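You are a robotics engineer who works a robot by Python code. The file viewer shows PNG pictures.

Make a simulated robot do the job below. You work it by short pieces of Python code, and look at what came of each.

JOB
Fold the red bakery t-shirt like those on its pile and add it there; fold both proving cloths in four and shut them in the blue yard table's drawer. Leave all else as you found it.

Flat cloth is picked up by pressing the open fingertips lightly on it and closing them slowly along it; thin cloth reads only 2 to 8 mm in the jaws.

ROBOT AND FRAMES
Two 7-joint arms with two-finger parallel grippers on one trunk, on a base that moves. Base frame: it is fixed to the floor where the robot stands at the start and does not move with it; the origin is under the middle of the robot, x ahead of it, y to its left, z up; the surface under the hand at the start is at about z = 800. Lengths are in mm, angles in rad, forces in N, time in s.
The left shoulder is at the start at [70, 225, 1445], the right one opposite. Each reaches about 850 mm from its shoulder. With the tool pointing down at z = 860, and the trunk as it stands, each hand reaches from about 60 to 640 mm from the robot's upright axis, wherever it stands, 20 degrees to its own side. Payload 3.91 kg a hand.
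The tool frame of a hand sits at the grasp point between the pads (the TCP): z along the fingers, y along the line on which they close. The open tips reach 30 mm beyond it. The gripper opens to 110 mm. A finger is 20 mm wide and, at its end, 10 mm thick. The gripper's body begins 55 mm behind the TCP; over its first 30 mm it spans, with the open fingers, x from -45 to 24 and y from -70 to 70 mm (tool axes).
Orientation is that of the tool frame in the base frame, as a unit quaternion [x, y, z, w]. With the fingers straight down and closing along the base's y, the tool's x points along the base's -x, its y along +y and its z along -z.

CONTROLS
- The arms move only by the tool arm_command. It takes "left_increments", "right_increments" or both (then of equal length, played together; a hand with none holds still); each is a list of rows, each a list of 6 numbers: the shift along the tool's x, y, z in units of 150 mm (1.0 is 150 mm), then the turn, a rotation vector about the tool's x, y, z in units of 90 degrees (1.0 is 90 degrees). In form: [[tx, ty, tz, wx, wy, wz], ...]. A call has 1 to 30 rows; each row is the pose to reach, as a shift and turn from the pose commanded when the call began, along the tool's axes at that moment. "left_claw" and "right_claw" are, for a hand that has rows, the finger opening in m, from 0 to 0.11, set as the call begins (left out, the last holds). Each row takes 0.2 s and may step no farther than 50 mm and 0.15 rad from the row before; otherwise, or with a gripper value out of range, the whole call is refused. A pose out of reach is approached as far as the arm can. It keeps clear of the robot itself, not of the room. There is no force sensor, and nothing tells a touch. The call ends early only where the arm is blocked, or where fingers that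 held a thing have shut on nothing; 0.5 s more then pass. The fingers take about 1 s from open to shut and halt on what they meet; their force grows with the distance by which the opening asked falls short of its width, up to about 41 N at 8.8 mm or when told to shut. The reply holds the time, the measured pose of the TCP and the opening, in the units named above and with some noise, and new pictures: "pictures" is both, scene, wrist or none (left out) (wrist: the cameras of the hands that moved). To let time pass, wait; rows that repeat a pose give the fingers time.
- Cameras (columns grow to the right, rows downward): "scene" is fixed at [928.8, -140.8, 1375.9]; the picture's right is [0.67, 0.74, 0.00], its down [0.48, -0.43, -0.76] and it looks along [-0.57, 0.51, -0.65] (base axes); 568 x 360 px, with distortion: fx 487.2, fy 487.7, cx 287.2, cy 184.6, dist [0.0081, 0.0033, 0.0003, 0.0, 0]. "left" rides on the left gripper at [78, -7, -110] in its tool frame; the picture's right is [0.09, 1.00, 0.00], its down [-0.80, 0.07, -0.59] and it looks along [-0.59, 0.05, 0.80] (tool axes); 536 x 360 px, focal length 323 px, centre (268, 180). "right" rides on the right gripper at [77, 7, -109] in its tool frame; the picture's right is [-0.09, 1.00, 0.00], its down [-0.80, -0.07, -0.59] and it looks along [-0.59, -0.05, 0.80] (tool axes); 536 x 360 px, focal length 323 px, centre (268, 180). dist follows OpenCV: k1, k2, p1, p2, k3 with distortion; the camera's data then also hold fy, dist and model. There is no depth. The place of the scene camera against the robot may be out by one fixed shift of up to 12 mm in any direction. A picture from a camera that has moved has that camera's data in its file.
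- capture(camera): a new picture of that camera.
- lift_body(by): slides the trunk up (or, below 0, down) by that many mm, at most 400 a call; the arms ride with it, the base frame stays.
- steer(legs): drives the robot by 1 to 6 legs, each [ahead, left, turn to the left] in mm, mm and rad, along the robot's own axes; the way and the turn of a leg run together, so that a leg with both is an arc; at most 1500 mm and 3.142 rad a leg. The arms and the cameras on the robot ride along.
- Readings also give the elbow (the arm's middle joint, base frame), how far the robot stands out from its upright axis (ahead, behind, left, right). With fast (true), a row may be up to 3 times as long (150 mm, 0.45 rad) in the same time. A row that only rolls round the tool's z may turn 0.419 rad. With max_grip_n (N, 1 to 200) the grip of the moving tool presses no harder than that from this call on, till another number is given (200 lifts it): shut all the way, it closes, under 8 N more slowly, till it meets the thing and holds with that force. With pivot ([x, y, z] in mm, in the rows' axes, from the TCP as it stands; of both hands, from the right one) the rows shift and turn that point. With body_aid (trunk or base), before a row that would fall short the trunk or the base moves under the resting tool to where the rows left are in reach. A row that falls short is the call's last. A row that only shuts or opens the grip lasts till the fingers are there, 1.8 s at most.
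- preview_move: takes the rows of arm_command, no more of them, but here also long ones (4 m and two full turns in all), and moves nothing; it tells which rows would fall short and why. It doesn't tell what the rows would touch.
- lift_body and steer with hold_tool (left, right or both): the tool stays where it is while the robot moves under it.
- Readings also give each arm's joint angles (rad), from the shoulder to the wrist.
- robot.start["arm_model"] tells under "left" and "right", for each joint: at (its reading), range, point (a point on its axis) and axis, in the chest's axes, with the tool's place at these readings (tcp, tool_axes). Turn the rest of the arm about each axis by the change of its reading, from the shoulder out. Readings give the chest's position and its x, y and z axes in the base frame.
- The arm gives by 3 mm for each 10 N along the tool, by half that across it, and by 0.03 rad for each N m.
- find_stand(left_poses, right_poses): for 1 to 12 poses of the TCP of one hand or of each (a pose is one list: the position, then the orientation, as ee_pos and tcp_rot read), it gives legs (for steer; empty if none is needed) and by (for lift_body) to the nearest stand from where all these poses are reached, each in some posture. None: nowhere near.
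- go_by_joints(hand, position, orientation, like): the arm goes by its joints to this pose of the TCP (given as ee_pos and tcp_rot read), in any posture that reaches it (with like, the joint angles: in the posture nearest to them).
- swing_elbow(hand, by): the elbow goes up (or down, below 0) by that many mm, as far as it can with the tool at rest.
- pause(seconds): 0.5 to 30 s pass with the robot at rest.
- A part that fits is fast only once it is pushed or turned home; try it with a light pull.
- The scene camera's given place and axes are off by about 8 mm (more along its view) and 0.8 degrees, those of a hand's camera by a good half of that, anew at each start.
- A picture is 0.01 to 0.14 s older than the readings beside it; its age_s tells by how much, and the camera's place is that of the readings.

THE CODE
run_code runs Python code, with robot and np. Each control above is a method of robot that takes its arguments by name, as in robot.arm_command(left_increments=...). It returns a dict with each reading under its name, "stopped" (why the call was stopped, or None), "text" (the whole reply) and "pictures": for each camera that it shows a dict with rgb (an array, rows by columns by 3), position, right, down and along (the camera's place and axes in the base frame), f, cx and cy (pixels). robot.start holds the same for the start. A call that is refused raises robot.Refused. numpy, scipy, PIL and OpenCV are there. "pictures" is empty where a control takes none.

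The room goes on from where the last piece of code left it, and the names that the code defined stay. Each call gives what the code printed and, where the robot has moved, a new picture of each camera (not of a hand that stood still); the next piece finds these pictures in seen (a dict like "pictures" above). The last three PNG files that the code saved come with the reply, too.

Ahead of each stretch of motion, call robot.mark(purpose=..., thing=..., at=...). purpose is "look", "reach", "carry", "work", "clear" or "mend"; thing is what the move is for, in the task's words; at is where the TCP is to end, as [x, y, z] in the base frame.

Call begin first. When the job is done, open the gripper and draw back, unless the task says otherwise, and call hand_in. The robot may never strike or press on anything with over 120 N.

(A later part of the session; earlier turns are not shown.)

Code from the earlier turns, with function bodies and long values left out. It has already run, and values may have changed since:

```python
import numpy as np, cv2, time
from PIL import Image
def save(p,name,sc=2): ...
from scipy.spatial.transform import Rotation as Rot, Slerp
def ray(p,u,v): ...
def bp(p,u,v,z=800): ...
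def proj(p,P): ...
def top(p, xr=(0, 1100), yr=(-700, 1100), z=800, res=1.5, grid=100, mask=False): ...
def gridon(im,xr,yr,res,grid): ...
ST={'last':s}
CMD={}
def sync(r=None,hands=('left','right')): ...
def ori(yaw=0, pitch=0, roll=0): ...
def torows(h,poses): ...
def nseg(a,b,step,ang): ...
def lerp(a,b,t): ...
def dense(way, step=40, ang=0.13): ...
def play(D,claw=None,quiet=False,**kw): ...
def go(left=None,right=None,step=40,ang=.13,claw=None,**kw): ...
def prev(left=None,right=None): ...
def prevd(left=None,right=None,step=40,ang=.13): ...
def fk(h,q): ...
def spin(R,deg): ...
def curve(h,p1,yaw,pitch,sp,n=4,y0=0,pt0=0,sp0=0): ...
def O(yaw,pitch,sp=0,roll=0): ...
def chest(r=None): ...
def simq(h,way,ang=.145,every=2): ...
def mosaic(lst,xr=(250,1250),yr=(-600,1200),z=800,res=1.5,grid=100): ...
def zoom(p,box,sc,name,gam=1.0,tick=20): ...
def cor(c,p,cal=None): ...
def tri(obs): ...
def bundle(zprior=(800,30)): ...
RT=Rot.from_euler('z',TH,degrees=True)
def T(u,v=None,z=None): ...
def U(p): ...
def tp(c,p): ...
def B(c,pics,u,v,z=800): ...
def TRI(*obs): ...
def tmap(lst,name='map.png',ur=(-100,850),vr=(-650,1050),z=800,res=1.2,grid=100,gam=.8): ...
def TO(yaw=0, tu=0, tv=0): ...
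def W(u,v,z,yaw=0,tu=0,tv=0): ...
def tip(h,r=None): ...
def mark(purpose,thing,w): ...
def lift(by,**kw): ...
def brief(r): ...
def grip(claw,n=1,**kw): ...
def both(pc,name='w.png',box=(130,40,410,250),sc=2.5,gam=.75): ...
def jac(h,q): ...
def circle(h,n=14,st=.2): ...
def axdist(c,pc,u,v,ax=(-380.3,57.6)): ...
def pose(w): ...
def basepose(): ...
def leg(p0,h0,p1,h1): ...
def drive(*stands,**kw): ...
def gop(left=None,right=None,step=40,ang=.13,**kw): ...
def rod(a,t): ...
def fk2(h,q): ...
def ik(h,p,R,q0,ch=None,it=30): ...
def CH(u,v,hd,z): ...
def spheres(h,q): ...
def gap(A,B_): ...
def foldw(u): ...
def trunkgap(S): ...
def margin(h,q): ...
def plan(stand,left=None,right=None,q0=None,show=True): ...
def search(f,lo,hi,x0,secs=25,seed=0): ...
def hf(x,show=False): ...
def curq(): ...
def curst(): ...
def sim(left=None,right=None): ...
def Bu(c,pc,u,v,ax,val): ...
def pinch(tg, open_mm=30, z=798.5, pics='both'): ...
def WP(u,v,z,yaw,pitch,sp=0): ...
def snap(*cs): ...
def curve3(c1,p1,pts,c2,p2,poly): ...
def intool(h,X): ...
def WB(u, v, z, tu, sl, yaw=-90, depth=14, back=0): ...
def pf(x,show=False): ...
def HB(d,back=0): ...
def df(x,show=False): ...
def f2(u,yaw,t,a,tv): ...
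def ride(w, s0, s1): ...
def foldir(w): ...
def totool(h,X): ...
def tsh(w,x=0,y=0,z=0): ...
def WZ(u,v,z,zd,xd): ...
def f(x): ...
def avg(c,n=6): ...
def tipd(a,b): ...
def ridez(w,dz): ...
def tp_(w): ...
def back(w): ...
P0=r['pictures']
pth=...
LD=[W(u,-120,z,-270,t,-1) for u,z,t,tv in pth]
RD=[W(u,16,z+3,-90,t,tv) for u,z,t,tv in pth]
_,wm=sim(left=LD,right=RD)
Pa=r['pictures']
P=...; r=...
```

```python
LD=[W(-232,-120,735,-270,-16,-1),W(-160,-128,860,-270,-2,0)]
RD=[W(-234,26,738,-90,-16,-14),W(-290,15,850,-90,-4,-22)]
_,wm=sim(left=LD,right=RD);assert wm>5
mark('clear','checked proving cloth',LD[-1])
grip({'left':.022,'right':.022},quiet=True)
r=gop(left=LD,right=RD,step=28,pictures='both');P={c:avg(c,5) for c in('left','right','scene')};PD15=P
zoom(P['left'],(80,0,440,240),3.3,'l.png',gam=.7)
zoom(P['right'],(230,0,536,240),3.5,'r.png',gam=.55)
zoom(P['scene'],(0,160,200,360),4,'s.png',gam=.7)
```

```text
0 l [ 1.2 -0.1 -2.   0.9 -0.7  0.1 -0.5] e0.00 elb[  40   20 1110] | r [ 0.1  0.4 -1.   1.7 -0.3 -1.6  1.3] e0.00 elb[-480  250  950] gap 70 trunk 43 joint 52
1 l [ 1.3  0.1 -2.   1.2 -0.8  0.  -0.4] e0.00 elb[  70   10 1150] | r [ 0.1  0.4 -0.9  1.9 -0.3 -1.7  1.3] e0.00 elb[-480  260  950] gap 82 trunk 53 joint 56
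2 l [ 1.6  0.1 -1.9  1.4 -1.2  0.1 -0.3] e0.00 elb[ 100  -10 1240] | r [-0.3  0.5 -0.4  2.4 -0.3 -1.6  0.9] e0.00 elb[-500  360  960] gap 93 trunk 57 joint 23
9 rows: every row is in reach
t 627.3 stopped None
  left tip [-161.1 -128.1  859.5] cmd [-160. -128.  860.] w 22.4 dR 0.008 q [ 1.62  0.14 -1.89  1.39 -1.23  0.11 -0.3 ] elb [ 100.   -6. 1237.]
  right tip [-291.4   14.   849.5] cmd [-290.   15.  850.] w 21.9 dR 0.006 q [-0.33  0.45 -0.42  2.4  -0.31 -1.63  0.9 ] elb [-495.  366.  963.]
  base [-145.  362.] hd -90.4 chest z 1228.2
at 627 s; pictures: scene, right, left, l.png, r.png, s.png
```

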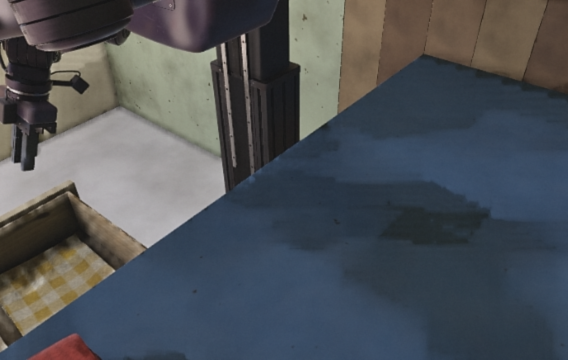

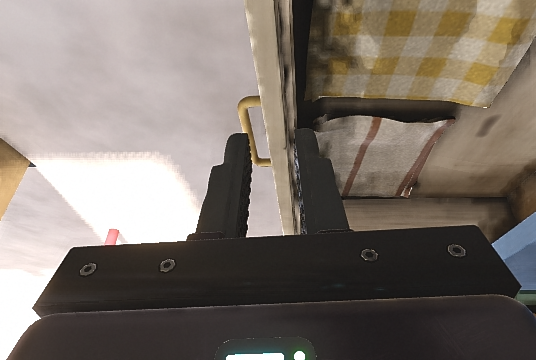

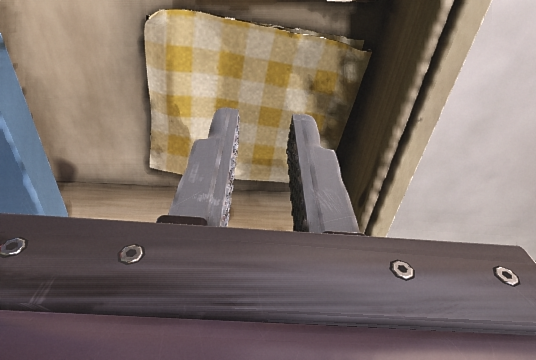

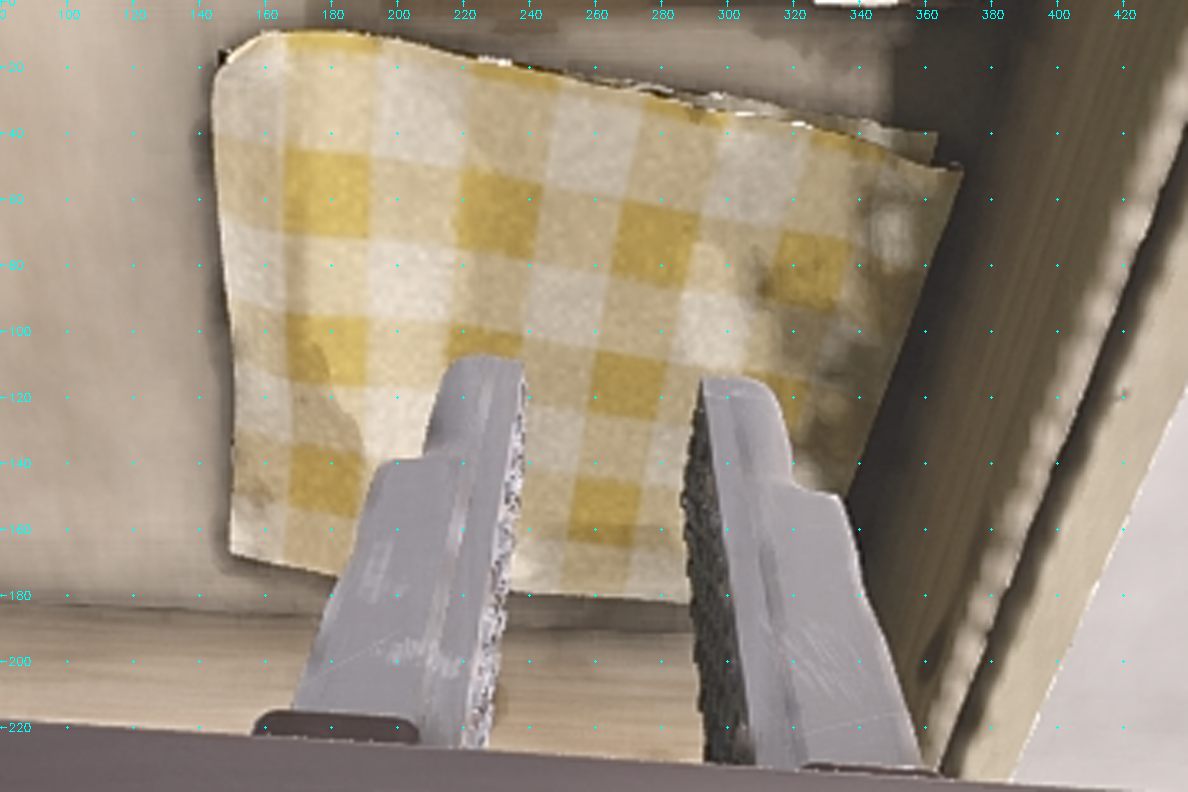

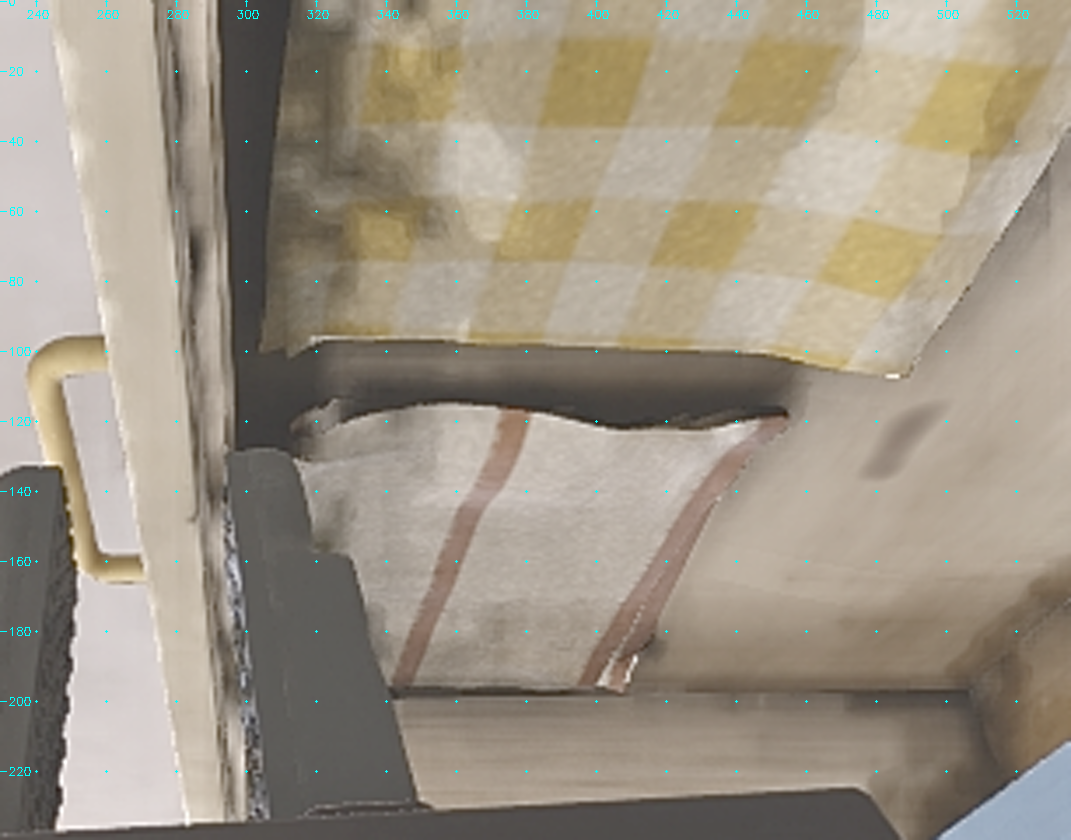

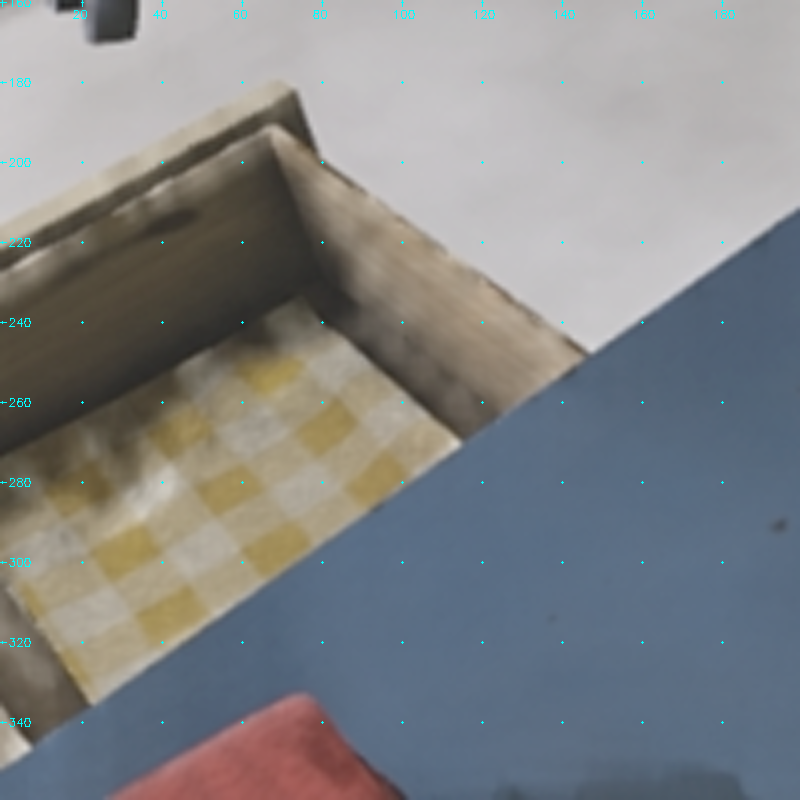

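```python
print(curst(), curq())
snap()
```

```text
(np.float64(-145.27124066391602), np.float64(362.4481571700518), np.float64(-90.4337815856554), 1228.2) {'left': [1.62, 0.14, -1.888, 1.389, -1.232, 0.112, -0.298], 'right': [-0.326, 0.449, -0.415, 2.405, -0.312, -1.627, 0.902]}
at 627 s; pictures: none, as the robot has not moved
```

```python
from PIL import Image
P=snap()
for c in P:
    Image.fromarray(np.asarray(P[c]['rgb']).astype(np.uint8)).resize((1100,int(1100*360/P[c]['rgb'].shape[1]))).save('/tmp/now_%s.png'%c)
print(robot.start.keys())
print({k:v for k,v in ST['last'].items() if k not in('text','pictures')})
```

```text
dict_keys(['stopped', 'text', 'time_s', 'left_ee_pos', 'left_tcp_rot', 'left_width', 'left_joint angles', 'left_elbow', 'right_ee_pos', 'right_tcp_rot', 'right_width', 'right_joint angles', 'right_elbow', 'trunk travel left (down, up)', 'robot x, y, heading', 'stands out', 'chest position', 'chest axes', 'pictures', 'arm_model'])
{'stopped': None, 'time_s': 627.3, 'left_ee_pos': [248.4, -150.9, 889.5], 'left_tcp_rot': [0.761, -0.649, -0.013, 0.015], 'left_width': 22.4, 'left_joint angles': [1.62, 0.14, -1.888, 1.389, -1.232, 0.112, -0.298], 'left_elbow': [487.0, 9.0, 1237.0], 'right_ee_pos': [97.2, -19.1, 877.3], 'right_tcp_rot': [0.641, 0.743, -0.149, 0.121], 'right_width': 21.9, 'right_joint angles': [-0.326, 0.449, -0.415, 2.405, -0.312, -1.627, 0.902], 'right_elbow': [-158.0, 287.0, 963.0], "left joints allow a turn about the tool's z of": [3.142, -3.316], "right joints allow a turn about the tool's z of": [2.618, -4.363], 'trunk travel left (down, up)': [-724.0, 216.0], 'robot x, y, heading': [188.4, 336.2, -1.426], 'stands out': [600.0, 260.0, 320.0, 420.0], 'chest position': [186.2, 333.9, 1228.2], 'chest axes': [[0.1481, -0.989, -0.0034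], [0.989, 0.1481, 0.0007], [-0.0002, -0.0035, 1.0]]}
at 627 s; pictures: now_scene.png, now_left.png, now_right.png
```

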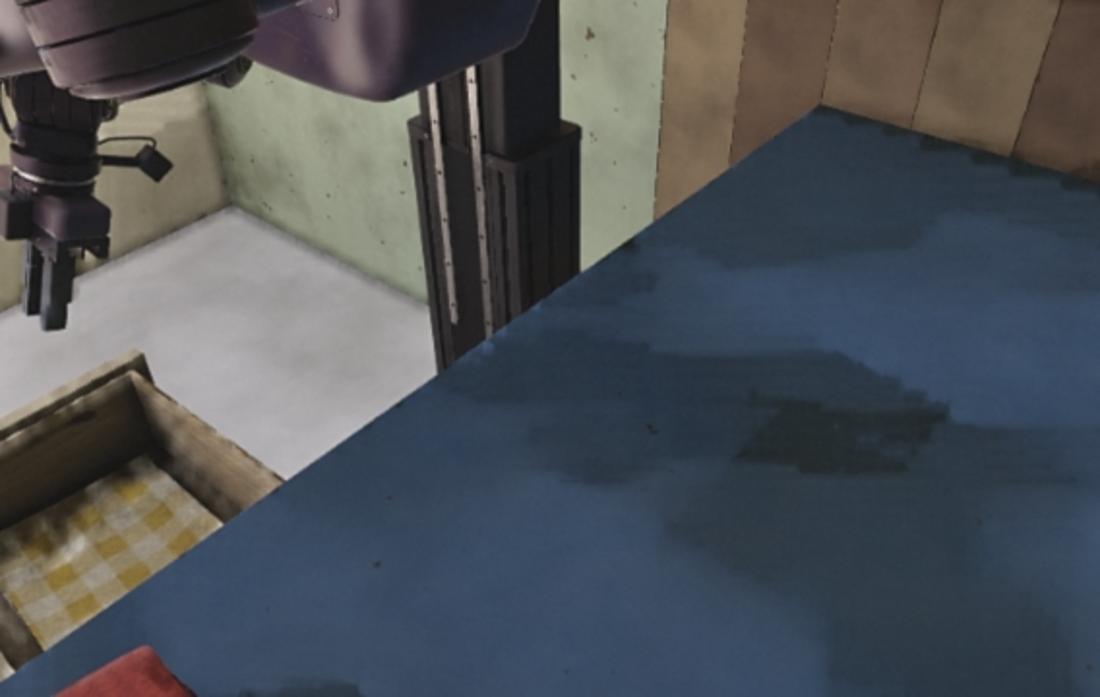

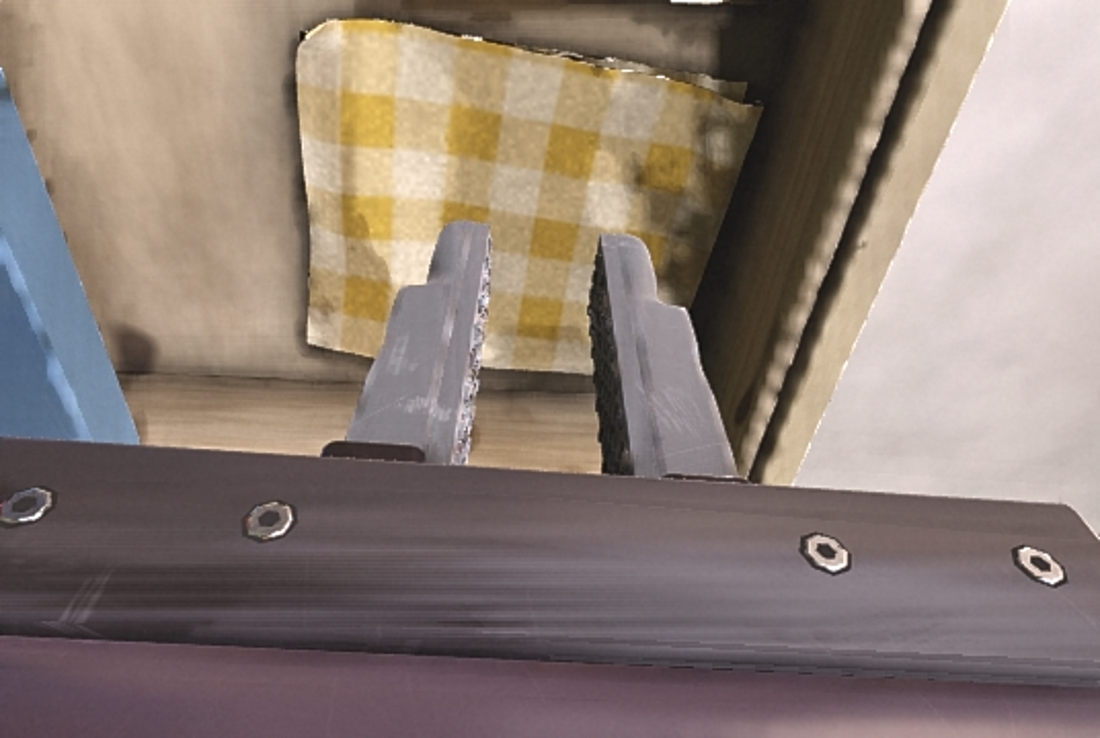

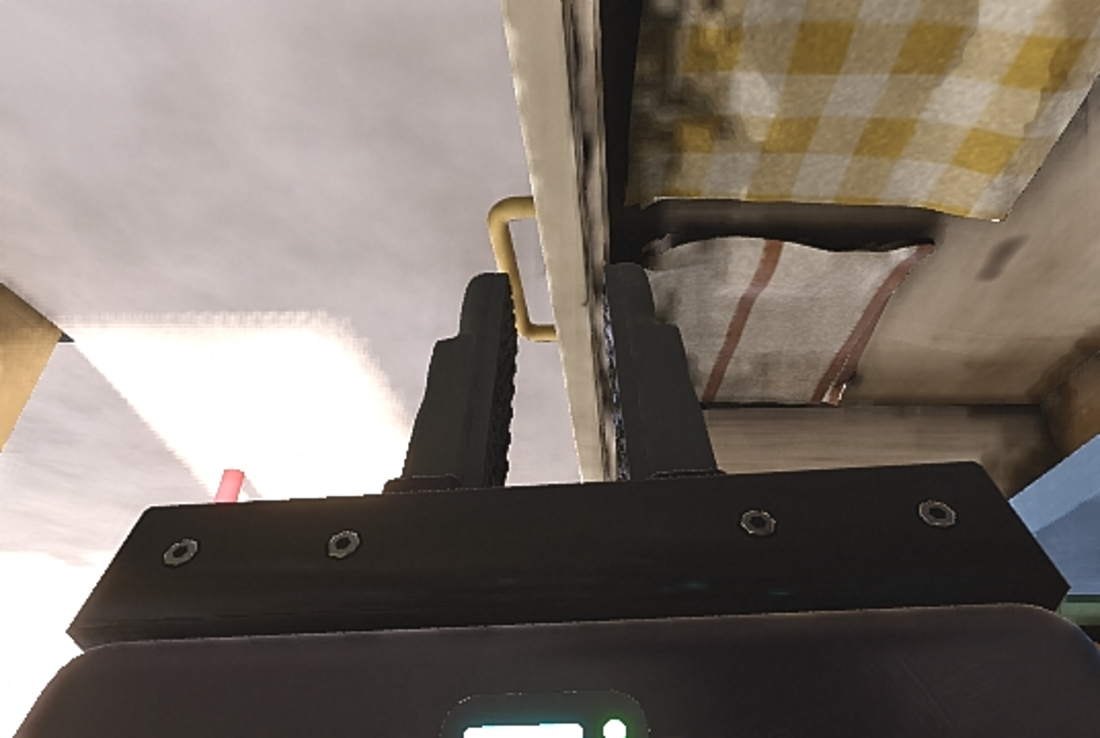

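```python
PD16=P
s=536/1100
for px in [(500,208),(525,335)]:
    print(Bu('right',P,px[0]*s,px[1]*s,2,690))
for px in [(503,5),(583,480)]:
    print('front top outer',Bu('right',P,px[0]*s,px[1]*s,2,755))
def HC(d,back=0,tu=45,sl=25,v=-160): return WB(-23-d,v,690,tu,sl,-90,back=back)
for Lend in [W(150,60,960,-270,0,0),W(200,100,960,-240,0,0),W(180,60,940,-225,0,0)]:
    L0=W(20,-60,940,-270,0,0)
    print('---')
    q,w=sim(left=[L0,Lend,Lend,Lend,Lend,Lend],right=[W(-360,-50,815,-90,20,-24),HC(315,60),HC(315),HC(200),HC(100),HC(0)])
    print(w)
```

```text
[-339.3 -107.9  690. ]
[-341.5 -229.   690. ]
front top outer [-309.1   38.1  755. ]
front top outer [-306.  -334.1  755. ]
---
0 l [ 1.6  0.1 -1.9  1.4 -1.2  0.1 -0.3] e0.00 elb[ 100  -10 1240] | r [-0.3  0.4 -0.4  2.4 -0.3 -1.6  0.9] e0.00 elb[-490  370  960] gap 125 trunk 60 joint 24
1 l [ 1.8  0.8 -1.9  2.  -1.4  0.1 -0.4] e0.00 elb[ 270   70 1280] | r [-0.1 -0.4  0.2  2.1  1.3 -1.7 -1.6] e0.00 elb[-270  300  950] gap 134 trunk -11 joint 6
2 l [ 2.6  1.4 -2.6  2.4 -1.5  0.1 -0.6] e0.00 elb[ 370  240 1280] | r [ 0.7 -0.3  1.3  1.2  1.4 -1.5 -2.2] e0.02 elb[-290  100 1020] gap 287 trunk -16 joint 0
3 l [ 2.6  1.4 -2.6  2.4 -1.5  0.1 -0.6] e0.00 elb[ 370  240 1280] | r [ 0.9 -0.3  1.7  1.1  1.1 -1.2 -2.2] e0.00 elb[-290   60 1060] gap 308 trunk 29 joint 7
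4 l [ 2.6  1.4 -2.6  2.4 -1.5  0.1 -0.6] e0.00 elb[ 370  240 1280] | r [ 1.3 -0.4  2.4  1.2  1.  -0.8 -2.5] e0.00 elb[-270   30 1130] gap 295 trunk 25 joint 0
5 l [ 2.6  1.4 -2.6  2.4 -1.5  0.1 -0.6] e0.00 elb[ 370  240 1280] | r [ 1.2 -0.4  2.6  1.   0.8 -0.6 -2.4] e0.11 elb[-270   40 1120] gap 290 trunk 23 joint 0
6 l [ 2.6  1.4 -2.6  2.4 -1.5  0.1 -0.6] e0.00 elb[ 370  240 1280] | r [ 1.  -0.4  2.6  0.5  0.6 -0.3 -2.2] e0.19 elb[-270   70 1070] gap 284 trunk 19 joint 0
-58.236033041839875
---
0 l [ 1.6  0.1 -1.9  1.4 -1.2  0.1 -0.3] e0.00 elb[ 100  -10 1240] | r [-0.3  0.4 -0.4  2.4 -0.3 -1.6  0.9] e0.00 elb[-490  370  960] gap 125 trunk 60 joint 24
1 l [ 1.8  0.8 -1.9  2.  -1.4  0.1 -0.4] e0.00 elb[ 270   70 1280] | r [-0.1 -0.4  0.2  2.1  1.3 -1.7 -1.6] e0.00 elb[-270  300  950] gap 134 trunk -11 joint 6
2 l [ 2.5  1.4 -2.6  2.4 -1.5  0.1 -0.1] e0.19 elb[ 370  240 1280] | r [ 0.7 -0.4  1.3  1.2  1.4 -1.6 -2.2] e0.02 elb[-290  100 1020] gap 308 trunk -15 joint 0
3 l [ 2.5  1.4 -2.6  2.4 -1.5  0.1 -0.1] e0.19 elb[ 370  240 1280] | r [ 0.9 -0.4  1.7  1.1  1.1 -1.2 -2.2] e0.00 elb[-290   70 1060] gap 321 trunk 28 joint 7
4 l [ 2.5  1.4 -2.6  2.4 -1.5  0.1 -0.1] e0.19 elb[ 370  240 1280] | r [ 1.3 -0.4  2.4  1.2  1.  -0.8 -2.5] e0.00 elb[-270   30 1130] gap 310 trunk 25 joint 0
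5 l [ 2.5  1.4 -2.6  2.4 -1.5  0.1 -0.1] e0.19 elb[ 370  240 1280] | r [ 1.2 -0.4  2.6  1.   0.8 -0.6 -2.4] e0.11 elb[-270   40 1120] gap 306 trunk 23 joint 0
6 l [ 2.5  1.4 -2.6  2.4 -1.5  0.1 -0.1] e0.19 elb[ 370  240 1280] | r [ 1.  -0.4  2.6  0.5  0.6 -0.3 -2.2] e0.19 elb[-270   70 1070] gap 297 trunk 19 joint 0
-72.64135876556182
---
0 l [ 1.6  0.1 -1.9  1.4 -1.2  0.1 -0.3] e0.00 elb[ 100  -10 1240] | r [-0.3  0.4 -0.4  2.4 -0.3 -1.6  0.9] e0.00 elb[-490  370  960] gap 125 trunk 60 joint 24
1 l [ 1.8  0.8 -1.9  2.  -1.4  0.1 -0.4] e0.00 elb[ 270   70 1280] | r [-0.1 -0.4  0.2  2.1  1.3 -1.7 -1.6] e0.00 elb[-270  300  950] gap 134 trunk -11 joint 6
2 l [ 2.6  1.4 -2.6  2.4 -1.5  0.1  0.1] e0.09 elb[ 370  250 1270] | r [ 0.7 -0.4  1.3  1.2  1.4 -1.6 -2.2] e0.02 elb[-290  100 1020] gap 309 trunk -15 joint 0
3 l [ 2.6  1.4 -2.6  2.4 -1.5  0.1  0.1] e0.09 elb[ 370  250 1270] | r [ 0.9 -0.4  1.7  1.1  1.1 -1.2 -2.2] e0.00 elb[-290   70 1060] gap 339 trunk 28 joint 7
4 l [ 2.6  1.4 -2.6  2.4 -1.5  0.1  0.1] e0.09 elb[ 370  250 1270] | r [ 1.3 -0.4  2.4  1.2  1.  -0.8 -2.5] e0.00 elb[-270   30 1130] gap 323 trunk 25 joint 0
5 l [ 2.6  1.4 -2.6  2.4 -1.5  0.1  0.1] e0.09 elb[ 370  250 1270] | r [ 1.2 -0.4  2.6  1.   0.8 -0.6 -2.4] e0.11 elb[-270   40 1120] gap 319 trunk 23 joint 0
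6 l [ 2.6  1.4 -2.6  2.4 -1.5  0.1  0.1] e0.09 elb[ 370  250 1270] | r [ 1.  -0.4  2.6  0.5  0.6 -0.3 -2.2] e0.19 elb[-270   70 1070] gap 314 trunk 19 joint 0
-58.23603304183958
at 627 s; pictures: none, as the robot has not moved
```

```python
import time
t0=time.time()
def PU(d,yaw,tu,tv,v=-160,z=684,du=0): return W(-23-d-8+du,v,z,yaw,tu,tv)
res=[]
st=curst()
for dz in (0,):
  for yaw in (-150,-120,-90,-60,-30,0):
    for tu in (20,30,40):
      for tv in (-15,-30,-40):
        path=[CMD['right'],W(-385,-80,810,(yaw-90)/2,tu/2,(tv-22)/2),PU(350,yaw,tu,tv),PU(170,yaw,tu,tv),PU(-5,yaw,tu,tv)]
        q,w=plan((st[0],st[1],st[2],st[3]+dz),None,path,curq(),show=False)
        res.append((round(w),dz,yaw,tu,tv,np.round(q['right'],1)))
res.sort(key=lambda r:-r[0])
for r in res[:20]:print(r)
print(time.time()-t0)
```

```text
(-2, 0, 0, 20, -40, array([ 0.1, -0.3, -0.6,  1.2,  0.3, -0.5, -1.3]))
(-3, 0, -30, 40, -40, array([ 0. , -0.3, -0.2,  1.1, -0.3, -0.4, -0.7]))
(-6, 0, 0, 20, -30, array([ 0.2, -0.2, -0.7,  1.1,  0.1, -0.8, -1. ]))
(-8, 0, -30, 20, -40, array([ 0. , -0.3, -0.5,  1.2,  0.3, -0.5, -0.8]))
(-10, 0, 0, 40, -40, array([-0. , -0.3, -0.1,  1.1, -0.3, -0.4, -1.3]))
(-14, 0, -90, 20, -30, array([ 0.1, -0.3, -0.5,  1.1,  0.2, -0.7,  0.3]))
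(-14, 0, -60, 20, -30, array([ 0.1, -0.3, -0.5,  1.1,  0.2, -0.8, -0.2]))
(-14, 0, -60, 40, -40, array([-0. , -0.4, -0.1,  1.1, -0.3, -0.4, -0.3]))
(-14, 0, -30, 20, -30, array([ 0.2, -0.2, -0.6,  1.1,  0.1, -0.8, -0.6]))
(-20, 0, -90, 20, -40, array([-0. , -0.4, -0.4,  1.2,  0.2, -0.5,  0.1]))
(-21, 0, -90, 40, -40, array([-0. , -0.4, -0. ,  1.1, -0.3, -0.4,  0.2]))
(-23, 0, -120, 20, -40, array([-0. , -0.4, -0.4,  1.2,  0.2, -0.5,  0.6]))
(-23, 0, -120, 30, -40, array([-0. , -0.4, -0.2,  1.2, -0.1, -0.5,  0.6]))
(-23, 0, -90, 30, -40, array([-0. , -0.4, -0.2,  1.2, -0.1, -0.5,  0.1]))
(-23, 0, -60, 20, -40, array([-0. , -0.4, -0.4,  1.2,  0.2, -0.5, -0.5]))
(-24, 0, -60, 30, -40, array([-0. , -0.4, -0.2,  1.2, -0.1, -0.5, -0.4]))
(-24, 0, -30, 30, -40, array([-0. , -0.4, -0.2,  1.2, -0.1, -0.5, -1. ]))
(-24, 0, 0, 30, -40, array([-0. , -0.4, -0.2,  1.2, -0.1, -0.5, -1.5]))
(-25, 0, -150, 20, -15, array([ 0.2, -0.4, -0.3,  1. ,  0.1, -1. ,  1.3]))
(-25, 0, -120, 20, -15, array([ 0.2, -0.4, -0.3,  1. ,  0.1, -1. ,  0.8]))
0.7932469844818115
at 627 s; pictures: none, as the robot has not moved
```

```python
print([j['range'] for j in robot.start['arm_model']['right']['joints']] if 'joints' in robot.start['arm_model']['right'] else robot.start['arm_model']['right'])
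for yaw,tu,tv in [(0,20,-30),(-30,25,-30),(-60,25,-30),(-90,30,-25),(0,20,-15)]:
    path=[W(-385,-80,810,(yaw-90)/2,tu/2,(tv-22)/2),PU(350,yaw,tu,tv),PU(250,yaw,tu,tv),PU(120,yaw,tu,tv),PU(-5,yaw,tu,tv)]
    print(yaw,tu,tv)
    L=[W(-40,-90,930,-270,0,0),W(120,-10,950,-270,0,0)];L+= [L[-1]]*3
    sim(left=L,right=path)
    prevd(left=L,right=path)
```

```text
{'at': [0.01972, -0.01466, -0.68085, 1.54374, 0.02182, -1.56661, 0.65886], 'range': [[-1.15192, 2.96706], [-0.40143, 2.56563], [-2.56563, 2.56563], [0.03491, 2.51327], [-1.46608, 1.46608], [-2.00713, 2.00713], [-3.00197, 3.00197]], 'point': [[66.1, -156.7, 0.2], [66.1, -226.7, 0.1], [68.1, -225.3, -89.9], [88.3, -209.4, -299.2], [309.8, -30.0, -319.2], [369.1, 15.9, -319.1], [369.4, 16.0, -374.1]], 'axis': [[0.0, -1.0, -0.0012], [-0.9998, 0.0, -0.0223], [0.0223, 0.0158, -0.9996], [0.6295, -0.777, 0.0017], [0.0013, -0.0012, -1.0], [0.6124, -0.7905, 0.0017], [0.0046, 0.0013, -1.0]], 'slides': [False, False, False, False, False, False, False], 'tcp': [370.0, 16.2, -509.1], 'tool_axes': [[-1.0, -0.0003, -0.0046], [-0.0003, 1.0, 0.0013], [0.0046, 0.0013, -1.0]]}
0 20 -30
0 l [ 1.6  0.1 -1.9  1.4 -1.2  0.1 -0.3] e0.00 elb[ 100  -10 1240] | r [-0.3  0.4 -0.4  2.4 -0.3 -1.6  0.9] e0.00 elb[-490  370  960] gap 125 trunk 60 joint 24
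1 l [ 1.8  0.5 -1.9  1.8 -1.4  0.1 -0.3] e0.00 elb[ 210   30 1280] | r [ 0.  -0.4  0.7  2.  -1.4 -1.4 -0.1] e0.00 elb[-280  280  940] gap 129 trunk -5 joint 6
2 l [ 2.   1.2 -2.   2.2 -1.4  0.1 -0.5] e0.00 elb[ 340  170 1280] | r [-0.   0.3  0.1  1.4 -0.8 -0.7 -0.8] e0.00 elb[-450  280  940] gap 309 trunk 56 joint 60
3 l [ 2.   1.2 -2.   2.2 -1.4  0.1 -0.5] e0.00 elb[ 340  170 1280] | r [-0.   0.2 -0.1  1.5 -0.6 -0.8 -0.9] e0.00 elb[-420  290  930] gap 384 trunk 68 joint 61
4 l [ 2.   1.2 -2.   2.2 -1.4  0.1 -0.5] e0.00 elb[ 340  170 1280] | r [ 0.   0.  -0.4  1.4 -0.2 -0.8 -1. ] e0.00 elb[-370  270  930] gap 271 trunk 54 joint 61
5 l [ 2.   1.2 -2.   2.2 -1.4  0.1 -0.5] e0.00 elb[ 340  170 1280] | r [ 0.2 -0.2 -0.7  1.1  0.1 -0.8 -1. ] e0.00 elb[-310  230  940] gap 174 trunk 14 joint 35
23 rows: every row is in reach
-30 25 -30
0 l [ 1.6  0.1 -1.9  1.4 -1.2  0.1 -0.3] e0.00 elb[ 100  -10 1240] | r [-0.3  0.4 -0.4  2.4 -0.3 -1.6  0.9] e0.00 elb[-490  370  960] gap 125 trunk 60 joint 24
1 l [ 1.8  0.5 -1.9  1.8 -1.4  0.1 -0.3] e0.00 elb[ 210   30 1280] | r [ 0.  -0.4  0.7  2.  -1.5 -1.4  0.2] e0.02 elb[-270  270  950] gap 133 trunk -13 joint 0
2 l [ 1.9  1.2 -1.9  2.2 -1.5  0.1 -0.6] e0.00 elb[ 350  170 1270] | r [ 0.   0.1  0.3  1.3 -1.  -0.7 -0.5] e0.00 elb[-410  270  930] gap 327 trunk 48 joint 50
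3 l [ 1.9  1.2 -1.9  2.2 -1.5  0.1 -0.6] e0.00 elb[ 350  170 1270] | r [-0.  -0.   0.1  1.4 -0.7 -0.8 -0.5] e0.00 elb[-370  280  930] gap 403 trunk 54 joint 58
4 l [ 1.9  1.2 -1.9  2.2 -1.5  0.1 -0.6] e0.00 elb[ 350  170 1270] | r [-0.  -0.1 -0.2  1.4 -0.3 -0.8 -0.6] e0.00 elb[-330  280  930] gap 289 trunk 29 joint 41
5 l [ 1.9  1.2 -1.9  2.2 -1.5  0.1 -0.6] e0.00 elb[ 350  170 1270] | r [ 0.1 -0.3 -0.4  1.2  0.  -0.7 -0.7] e0.00 elb[-290  250  940] gap 192 trunk -1 joint 20
21 rows: right hand would fall short: row 3, 4, 5, 6, 7, 8, 9, 10, 11 (row 3: the arm would meet the robot's body; short by 6.0 mm and 0.017 rad; another posture of the arm reaches the last pose; with body_aid the robot looks for a place from which the rows are in reach)
-60 25 -30
0 l [ 1.6  0.1 -1.9  1.4 -1.2  0.1 -0.3] e0.00 elb[ 100  -10 1240] | r [-0.3  0.4 -0.4  2.4 -0.3 -1.6  0.9] e0.00 elb[-490  370  960] gap 125 trunk 60 joint 24
1 l [ 1.8  0.5 -1.9  1.8 -1.4  0.1 -0.3] e0.00 elb[ 210   30 1280] | r [ 0.  -0.4  0.7  2.  -1.5 -1.4  0.4] e0.02 elb[-270  270  950] gap 129 trunk -13 joint 0
2 l [ 1.9  1.2 -1.9  2.2 -1.5  0.1 -0.6] e0.00 elb[ 350  170 1270] | r [ 0.1  0.1  0.4  1.3 -1.  -0.8 -0. ] e0.00 elb[-400  260  930] gap 316 trunk 44 joint 46
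3 l [ 1.9  1.2 -1.9  2.2 -1.5  0.1 -0.6] e0.00 elb[ 350  170 1270] | r [-0.  -0.1  0.2  1.4 -0.7 -0.8 -0.1] e0.00 elb[-360  280  930] gap 397 trunk 44 joint 49
4 l [ 1.9  1.2 -1.9  2.2 -1.5  0.1 -0.6] e0.00 elb[ 350  170 1270] | r [-0.  -0.2 -0.1  1.4 -0.3 -0.8 -0.2] e0.00 elb[-320  290  930] gap 289 trunk 20 joint 34
5 l [ 1.9  1.2 -1.9  2.2 -1.5  0.1 -0.6] e0.00 elb[ 350  170 1270] | r [ 0.1 -0.3 -0.4  1.2  0.  -0.7 -0.2] e0.00 elb[-280  260  950] gap 192 trunk -7 joint 15
20 rows: right hand would fall short: row 3, 4, 5, 6, 7, 8, 9, 10, 11, 12, 13 (row 3: the arm would meet the robot's body; short by 29.0 mm and 0.07 rad; another posture of the arm reaches the last pose; with body_aid the robot looks for a place from which the rows are in reach)
-90 30 -25
0 l [ 1.6  0.1 -1.9  1.4 -1.2  0.1 -0.3] e0.00 elb[ 100  -10 1240] | r [-0.3  0.4 -0.4  2.4 -0.3 -1.6  0.9] e0.00 elb[-490  370  960] gap 125 trunk 60 joint 24
1 l [ 1.8  0.5 -1.9  1.8 -1.4  0.1 -0.3] e0.00 elb[ 210   30 1280] | r [-0.  -0.4  0.3  2.   1.  -1.6 -1.3] e0.00 elb[-260  280  950] gap 124 trunk -15 joint 2
2 l [ 1.9  1.2 -1.9  2.2 -1.5  0.1 -0.6] e0.00 elb[ 350  170 1270] | r [ 1.  -0.4  1.7  1.2  1.1 -1.1 -2.3] e0.16 elb[-280   60 1070] gap 247 trunk -15 joint 0
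3 l [ 1.9  1.2 -1.9  2.2 -1.5  0.1 -0.6] e0.00 elb[ 350  170 1270] | r [ 1.4 -0.4  2.4  1.3  0.9 -0.6 -2.7] e0.00 elb[-270   20 1160] gap 271 trunk 26 joint 0
4 l [ 1.9  1.2 -1.9  2.2 -1.5  0.1 -0.6] e0.00 elb[ 350  170 1270] | r [ 1.3 -0.4  2.6  1.1  0.8 -0.5 -2.6] e0.18 elb[-270   30 1150] gap 269 trunk 24 joint 0
5 l [ 1.9  1.2 -1.9  2.2 -1.5  0.1 -0.6] e0.00 elb[ 350  170 1270] | r [ 1.1 -0.4  2.6  0.5  0.6 -0.2 -2.3] e0.30 elb[-270   60 1080] gap 255 trunk 22 joint 0
20 rows: right hand would fall short: row 4, 5, 6, 7, 8, 9, 10, 11, 12, 13, 14, 15, 16, 17, 18, 19, 20 (row 4: the arm would meet the robot's body; short by 35.0 mm and 0.087 rad; another posture of the arm reaches the last pose; with body_aid the robot looks for a place from which the rows are in reach)
0 20 -15
0 l [ 1.6  0.1 -1.9  1.4 -1.2  0.1 -0.3] e0.00 elb[ 100  -10 1240] | r [-0.3  0.4 -0.4  2.4 -0.3 -1.6  0.9] e0.00 elb[-490  370  960] gap 125 trunk 60 joint 24
1 l [ 1.8  0.5 -1.9  1.8 -1.4  0.1 -0.3] e0.00 elb[ 210   30 1280] | r [-0.1 -0.4  0.4  2.1 -0.2 -1.6 -1.1] e0.00 elb[-270  310  950] gap 127 trunk -10 joint 4
2 l [ 2.   1.2 -2.   2.2 -1.4  0.1 -0.5] e0.00 elb[ 340  170 1280] | r [ 0.3 -0.3  0.6  1.4 -0.2 -1.4 -2. ] e0.00 elb[-290  210  950] gap 294 trunk -16 joint 0
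3 l [ 2.   1.2 -2.   2.2 -1.4  0.1 -0.5] e0.00 elb[ 340  170 1280] | r [ 0.1 -0.4  0.4  1.4 -0.1 -1.3 -1.9] e0.00 elb[-270  240  950] gap 340 trunk -12 joint 3
4 l [ 2.   1.2 -2.   2.2 -1.4  0.1 -0.5] e0.00 elb[ 340  170 1280] | r [ 0.1 -0.4  0.   1.3  0.1 -1.1 -1.7] e0.00 elb[-260  250  960] gap 263 trunk -20 joint 1
5 l [ 2.   1.2 -2.   2.2 -1.4  0.1 -0.5] e0.00 elb[ 340  170 1280] | r [ 0.2 -0.4 -0.3  1.   0.1 -1.  -1.3] e0.00 elb[-250  210  970] gap 177 trunk -25 joint 0
23 rows: right hand would fall short: row 7, 8, 9, 10, 11, 12, 13, 14, 15, 16, 17, 18, 19, 20, 21, 22, 23 (row 7: the arm would meet the robot's body; short by 14.0 mm and 0.07 rad; the last pose is in reach with the trunk moved by -500.0 mm; with body_aid the robot looks for a place from which the rows are in reach)
at 627 s; pictures: scene
```

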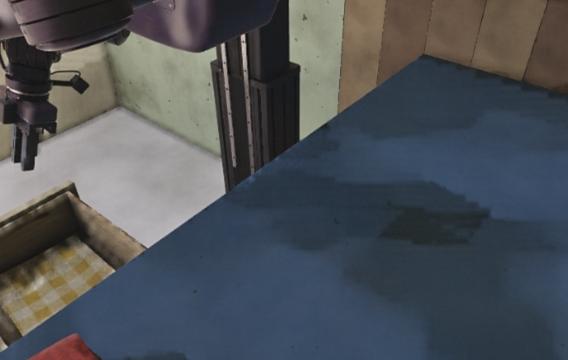

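```python
def PH(d,tu=27,sl=33,v=-164,z=690,dz=0):
    R_=RT*Rot.from_euler('y',-tu,degrees=True)*Rot.from_euler('x',-sl,degrees=True)*ori(0)
    return (T(-23-d,v,z+dz)-R_.apply([-15.8,0,8]),R_)
for tu in (22,27,32):
    w=PH(0,tu)
    print(tu,'tip',tp_(w))
    for p in [(-45,70,-55),(-45,-70,-55),(-45,70,-85),(-45,-70,-85),(-55,0,-110),(-55,0,-150),(-10,10,30),(-10,-10,30)]:
        print('   ',p,np.round(U(w[0]+w[1].apply(p))))
for tu,sl in [(25,33),(27,35),(30,36)]:
    a=PH(350,tu,sl)
    mid=(T(-385,-85,825)-lerp(CMD['right'],a,.6)[1].apply([0,0,30]),lerp(CMD['right'],a,.6)[1])
    path=[mid,a,PH(250,tu,sl),PH(120,tu,sl),PH(-5,tu,sl)]
    L=[W(-30,-110,930,-270,0,0),W(90,-70,960,-270,0,0)];L+= [L[-1]]*3
    sim(left=L,right=path)
    prevd(left=L,right=path)
```

```text
22 tip [ -31. -176.  667.]
    (-45, 70, -55) [ -1. -71. 715.]
    (-45, -70, -55) [ -30. -188.  785.]
    (-45, 70, -85) [-11. -55. 738.]
    (-45, -70, -85) [ -39. -172.  809.]
    (-55, 0, -110) [ -24. -100.  796.]
    (-55, 0, -150) [-36. -78. 828.]
    (-10, 10, 30) [ -19. -168.  666.]
    (-10, -10, 30) [ -24. -184.  676.]
27 tip [ -29. -176.  666.]
    (-45, 70, -55) [ -4. -71. 716.]
    (-45, -70, -55) [ -38. -188.  784.]
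    (-45, 70, -85) [-15. -55. 739.]
    (-45, -70, -85) [ -50. -172.  807.]
    (-55, 0, -110) [ -33. -100.  796.]
    (-55, 0, -150) [-48. -78. 826.]
    (-10, 10, 30) [ -17. -168.  666.]
    (-10, -10, 30) [ -22. -184.  676.]
32 tip [ -27. -176.  666.]
    (-45, 70, -55) [ -6. -71. 718.]
    (-45, -70, -55) [ -46. -188.  783.]
    (-45, 70, -85) [-19. -55. 739.]
    (-45, -70, -85) [ -60. -172.  804.]
    (-55, 0, -110) [ -42. -100.  795.]
    (-55, 0, -150) [-60. -78. 823.]
    (-10, 10, 30) [ -15. -168.  667.]
    (-10, -10, 30) [ -21. -184.  676.]
0 l [ 1.6  0.1 -1.9  1.4 -1.2  0.1 -0.3] e0.00 elb[ 100  -10 1240] | r [-0.3  0.4 -0.4  2.4 -0.3 -1.6  0.9] e0.00 elb[-490  370  960] gap 125 trunk 60 joint 24
1 l [ 1.8  0.5 -1.9  1.7 -1.4  0.2 -0.4] e0.00 elb[ 210   30 1280] | r [-0.2 -0.1  0.4  2.1 -1.1 -1.1 -0.1] e0.00 elb[-360  350  930] gap 136 trunk 44 joint 29
2 l [ 1.9  1.  -1.9  2.  -1.4  0.2 -0.6] e0.00 elb[ 310  110 1290] | r [ 0.   0.2  0.1  1.3 -0.7 -0.5 -0.8] e0.00 elb[-450  270  940] gap 335 trunk 63 joint 72
3 l [ 1.9  1.  -1.9  2.  -1.4  0.2 -0.6] e0.00 elb[ 310  110 1290] | r [-0.   0.1 -0.1  1.4 -0.5 -0.6 -0.9] e0.00 elb[-400  280  930] gap 378 trunk 64 joint 76
4 l [ 1.9  1.  -1.9  2.  -1.4  0.2 -0.6] e0.00 elb[ 310  110 1290] | r [ 0.  -0.  -0.3  1.3 -0.2 -0.7 -1. ] e0.00 elb[-350  270  930] gap 271 trunk 42 joint 52
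5 l [ 1.9  1.  -1.9  2.  -1.4  0.2 -0.6] e0.00 elb[ 310  110 1290] | r [ 0.2 -0.2 -0.5  1.   0.1 -0.6 -1. ] e0.00 elb[-290  230  950] gap 169 trunk 0 joint 23
23 rows: every row is in reach
0 l [ 1.6  0.1 -1.9  1.4 -1.2  0.1 -0.3] e0.00 elb[ 100  -10 1240] | r [-0.3  0.4 -0.4  2.4 -0.3 -1.6  0.9] e0.00 elb[-490  370  960] gap 125 trunk 60 joint 24
1 l [ 1.8  0.5 -1.9  1.7 -1.4  0.2 -0.4] e0.00 elb[ 210   30 1280] | r [-0.3  0.1  0.3  2.1 -1.  -1.   0. ] e0.00 elb[-400  370  940] gap 136 trunk 62 joint 28
2 l [ 1.9  1.  -1.9  2.  -1.4  0.2 -0.6] e0.00 elb[ 310  110 1290] | r [ 0.   0.3  0.   1.3 -0.7 -0.4 -0.8] e0.00 elb[-460  280  940] gap 339 trunk 71 joint 86
3 l [ 1.9  1.  -1.9  2.  -1.4  0.2 -0.6] e0.00 elb[ 310  110 1290] | r [-0.   0.2 -0.1  1.4 -0.5 -0.5 -0.8] e0.00 elb[-420  280  930] gap 384 trunk 68 joint 83
4 l [ 1.9  1.  -1.9  2.  -1.4  0.2 -0.6] e0.00 elb[ 310  110 1290] | r [ 0.  -0.  -0.3  1.3 -0.2 -0.6 -0.9] e0.00 elb[-360  270  930] gap 278 trunk 47 joint 57
5 l [ 1.9  1.  -1.9  2.  -1.4  0.2 -0.6] e0.00 elb[ 310  110 1290] | r [ 0.2 -0.2 -0.5  1.   0.1 -0.5 -1. ] e0.00 elb[-290  230  950] gap 175 trunk 3 joint 25
23 rows: every row is in reach
0 l [ 1.6  0.1 -1.9  1.4 -1.2  0.1 -0.3] e0.00 elb[ 100  -10 1240] | r [-0.3  0.4 -0.4  2.4 -0.3 -1.6  0.9] e0.00 elb[-490  370  960] gap 125 trunk 60 joint 24
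1 l [ 1.8  0.5 -1.9  1.7 -1.4  0.2 -0.4] e0.00 elb[ 210   30 1280] | r [-0.3  0.1  0.3  2.1 -1.  -1.   0.1] e0.00 elb[-420  370  940] gap 137 trunk 68 joint 28
2 l [ 1.9  1.  -1.9  2.  -1.4  0.2 -0.6] e0.00 elb[ 310  110 1290] | r [ 0.   0.3  0.   1.3 -0.7 -0.4 -0.7] e0.00 elb[-470  280  940] gap 343 trunk 74 joint 92
3 l [ 1.9  1.  -1.9  2.  -1.4  0.2 -0.6] e0.00 elb[ 310  110 1290] | r [-0.   0.2 -0.1  1.3 -0.5 -0.5 -0.8] e0.00 elb[-420  280  930] gap 392 trunk 69 joint 86
4 l [ 1.9  1.  -1.9  2.  -1.4  0.2 -0.6] e0.00 elb[ 310  110 1290] | r [ 0.  -0.  -0.3  1.3 -0.2 -0.5 -0.9] e0.00 elb[-360  270  930] gap 287 trunk 49 joint 58
5 l [ 1.9  1.  -1.9  2.  -1.4  0.2 -0.6] e0.00 elb[ 310  110 1290] | r [ 0.1 -0.2 -0.5  1.   0.  -0.5 -0.9] e0.00 elb[-300  240  940] gap 184 trunk 4 joint 26
23 rows: every row is in reach
at 627 s; pictures: scene
```

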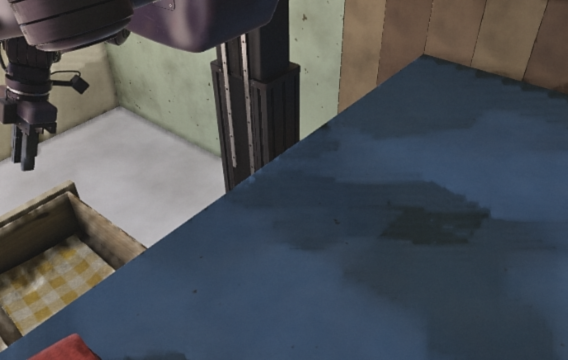

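```python
tu,sl=28,36
a=PH(342,tu,sl)
Rm=lerp(CMD['right'],a,.6)[1]
mid=(T(-385,-85,825)-Rm.apply([0,0,30]),Rm)
L=[W(-30,-110,930,-270,0,0),W(80,-75,960,-270,0,0)]
mark('reach',"the blue yard table's drawer (handle)",a)
r=gop(left=L,right=[mid,a],claw={'left':.08})
```

```text
12 rows: every row is in reach
t 630.3 stopped None
  left tip [ 80.  -74.5 958.9] cmd [ 80. -75. 960.] w 79.7 dR 0.005 q [ 2.05  0.89 -2.07  1.99 -1.34  0.22 -0.51] elb [ 299.  108. 1313.]
  right tip [-371.8 -177.2  666. ] cmd [-370.6 -176.9  666.9] w 21.9 dR 0.002 q [-0.    0.41 -0.12  1.33 -0.63 -0.33 -0.6 ] elb [-491.  278.  953.]
  base [-145.  362.] hd -90.4 chest z 1228.4
at 630 s; pictures: scene, right, left
```

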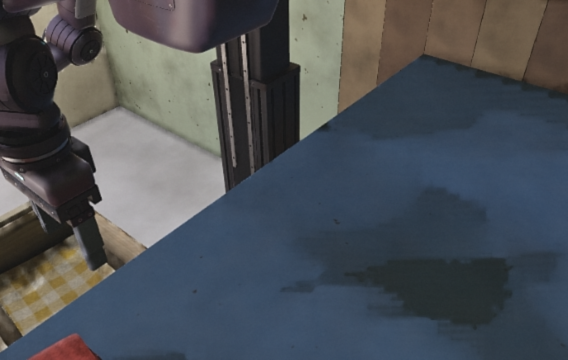

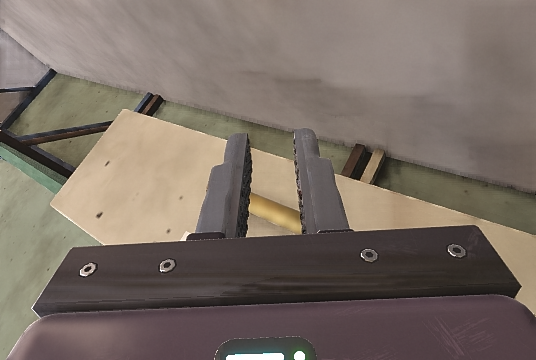

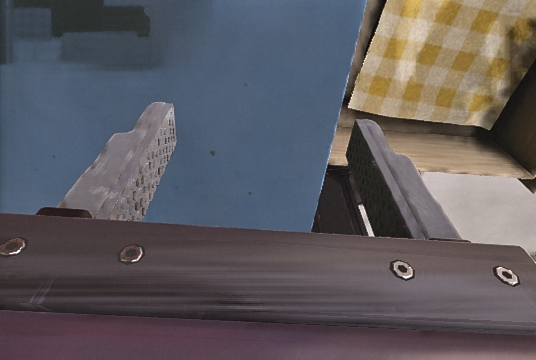

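```python
print(Bu('right',seen,275,212,2,690))
mark('work',"the blue yard table's drawer (shut it)",PH(-3,tu,sl))
r=gop(right=[PH(310,tu,sl),PH(40,tu,sl),PH(10,tu,sl),PH(-3,tu,sl)],step=[16,27,15,7])
```

```text
[-338.6 -174.8  690. ]
16 rows: every row is in reach
t 633.9 stopped None
  left tip [ 80.4 -74.8 959. ] cmd [ 80. -75. 960.] w 79.7 dR 0.007 q [ 2.05  0.89 -2.07  2.   -1.34  0.22 -0.51] elb [ 299.  108. 1313.]
  right tip [ -31.1 -178.1  662.3] cmd [ -25.6 -176.9  666.9] w 22.1 dR 0.009 q [ 0.2  -0.12 -0.7   1.06  0.08 -0.52 -0.76] elb [-324.  222.  941.]
  base [-145.  362.] hd -90.4 chest z 1228.5
at 634 s; pictures: scene, right
```

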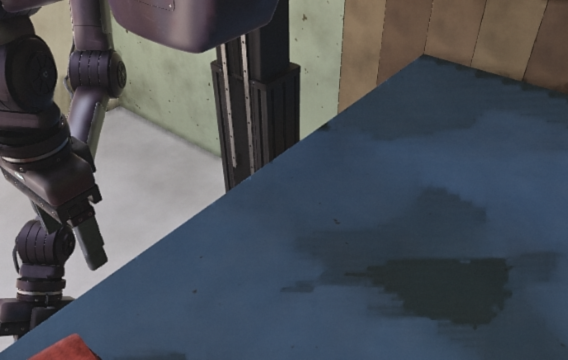

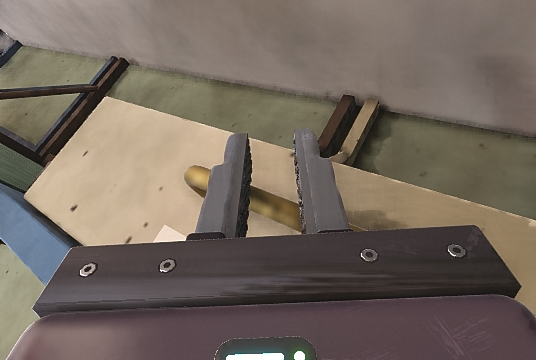

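```python
PE={'right':avg('right',6)} if not isinstance(avg('right',1),dict) or 'rgb' in avg('right',1) else avg('right',6)
im=np.asarray(PE['right']['rgb']).astype(np.uint8)
Image.fromarray(im[60:260,0:330]).resize((1320,800),Image.BICUBIC).save('/tmp/e1.png')
for px in [(108,97),(300,152),(500,208)]:
    print(px,Bu('right',PE,*px,2,648),Bu('right',PE,*px,0,9))
print(Bu('right',PE,108,97,1,-417),Bu('right',PE,23,197,1,-417),Bu('right',PE,23,197,2,755))
print('bar',Bu('right',PE,275,208,2,690))
```

```text
(108, 97) [  -5.  -387.4  648. ] [   9.  -414.5  641.1]
(300, 152) [  -5.7 -176.3  648. ] [   9.  -184.8  640.6]
(500, 208) [ -7.3 -74.7 648. ] [  9.  -73.5 639.8]
[  10.3 -417.   640.4] [   8.1 -417.   763.7] [ -30.1 -342.2  755. ]
bar [ -22.2 -163.4  690. ]
at 634 s; pictures: e1.png
```

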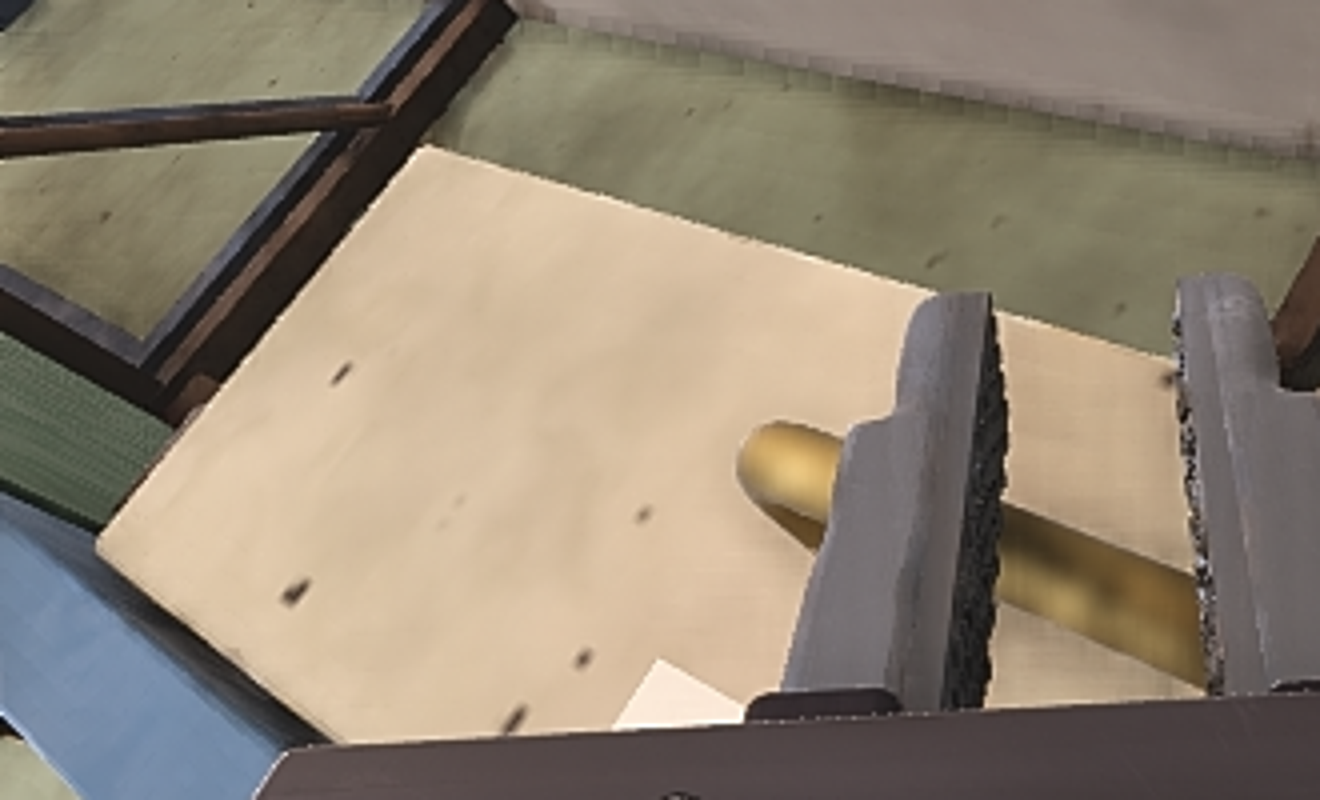

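```python
mark('work',"the blue yard table's drawer (press it home)",PH(-6,tu,sl))
r=go(right=[PH(-6,tu,sl)],step=7)
PE2={'right':avg('right',6)}
a_=cv2.cvtColor(PE['right']['rgb'],cv2.COLOR_RGB2GRAY);b_=cv2.cvtColor(PE2['right']['rgb'],cv2.COLOR_RGB2GRAY)
Image.fromarray(np.dstack([a_,b_,b_])).resize((1340,900),Image.BICUBIC).save('/tmp/e2.png')
```

```text
t 634.6 stopped None
  left tip [ 80.6 -74.7 958.9] cmd [ 80. -75. 960.] w 79.7 dR 0.007 q [ 2.05  0.89 -2.07  2.   -1.34  0.22 -0.51] elb [ 299.  109. 1313.]
  right tip [ -27.8 -178.1  662.3] cmd [ -22.6 -176.9  666.9] w 22.1 dR 0.009 q [ 0.22 -0.11 -0.73  1.05  0.08 -0.52 -0.72] elb [-327.  217.  942.]
  base [-145.  362.] hd -90.4 chest z 1228.5
at 635 s; pictures: scene, right, e2.png
```

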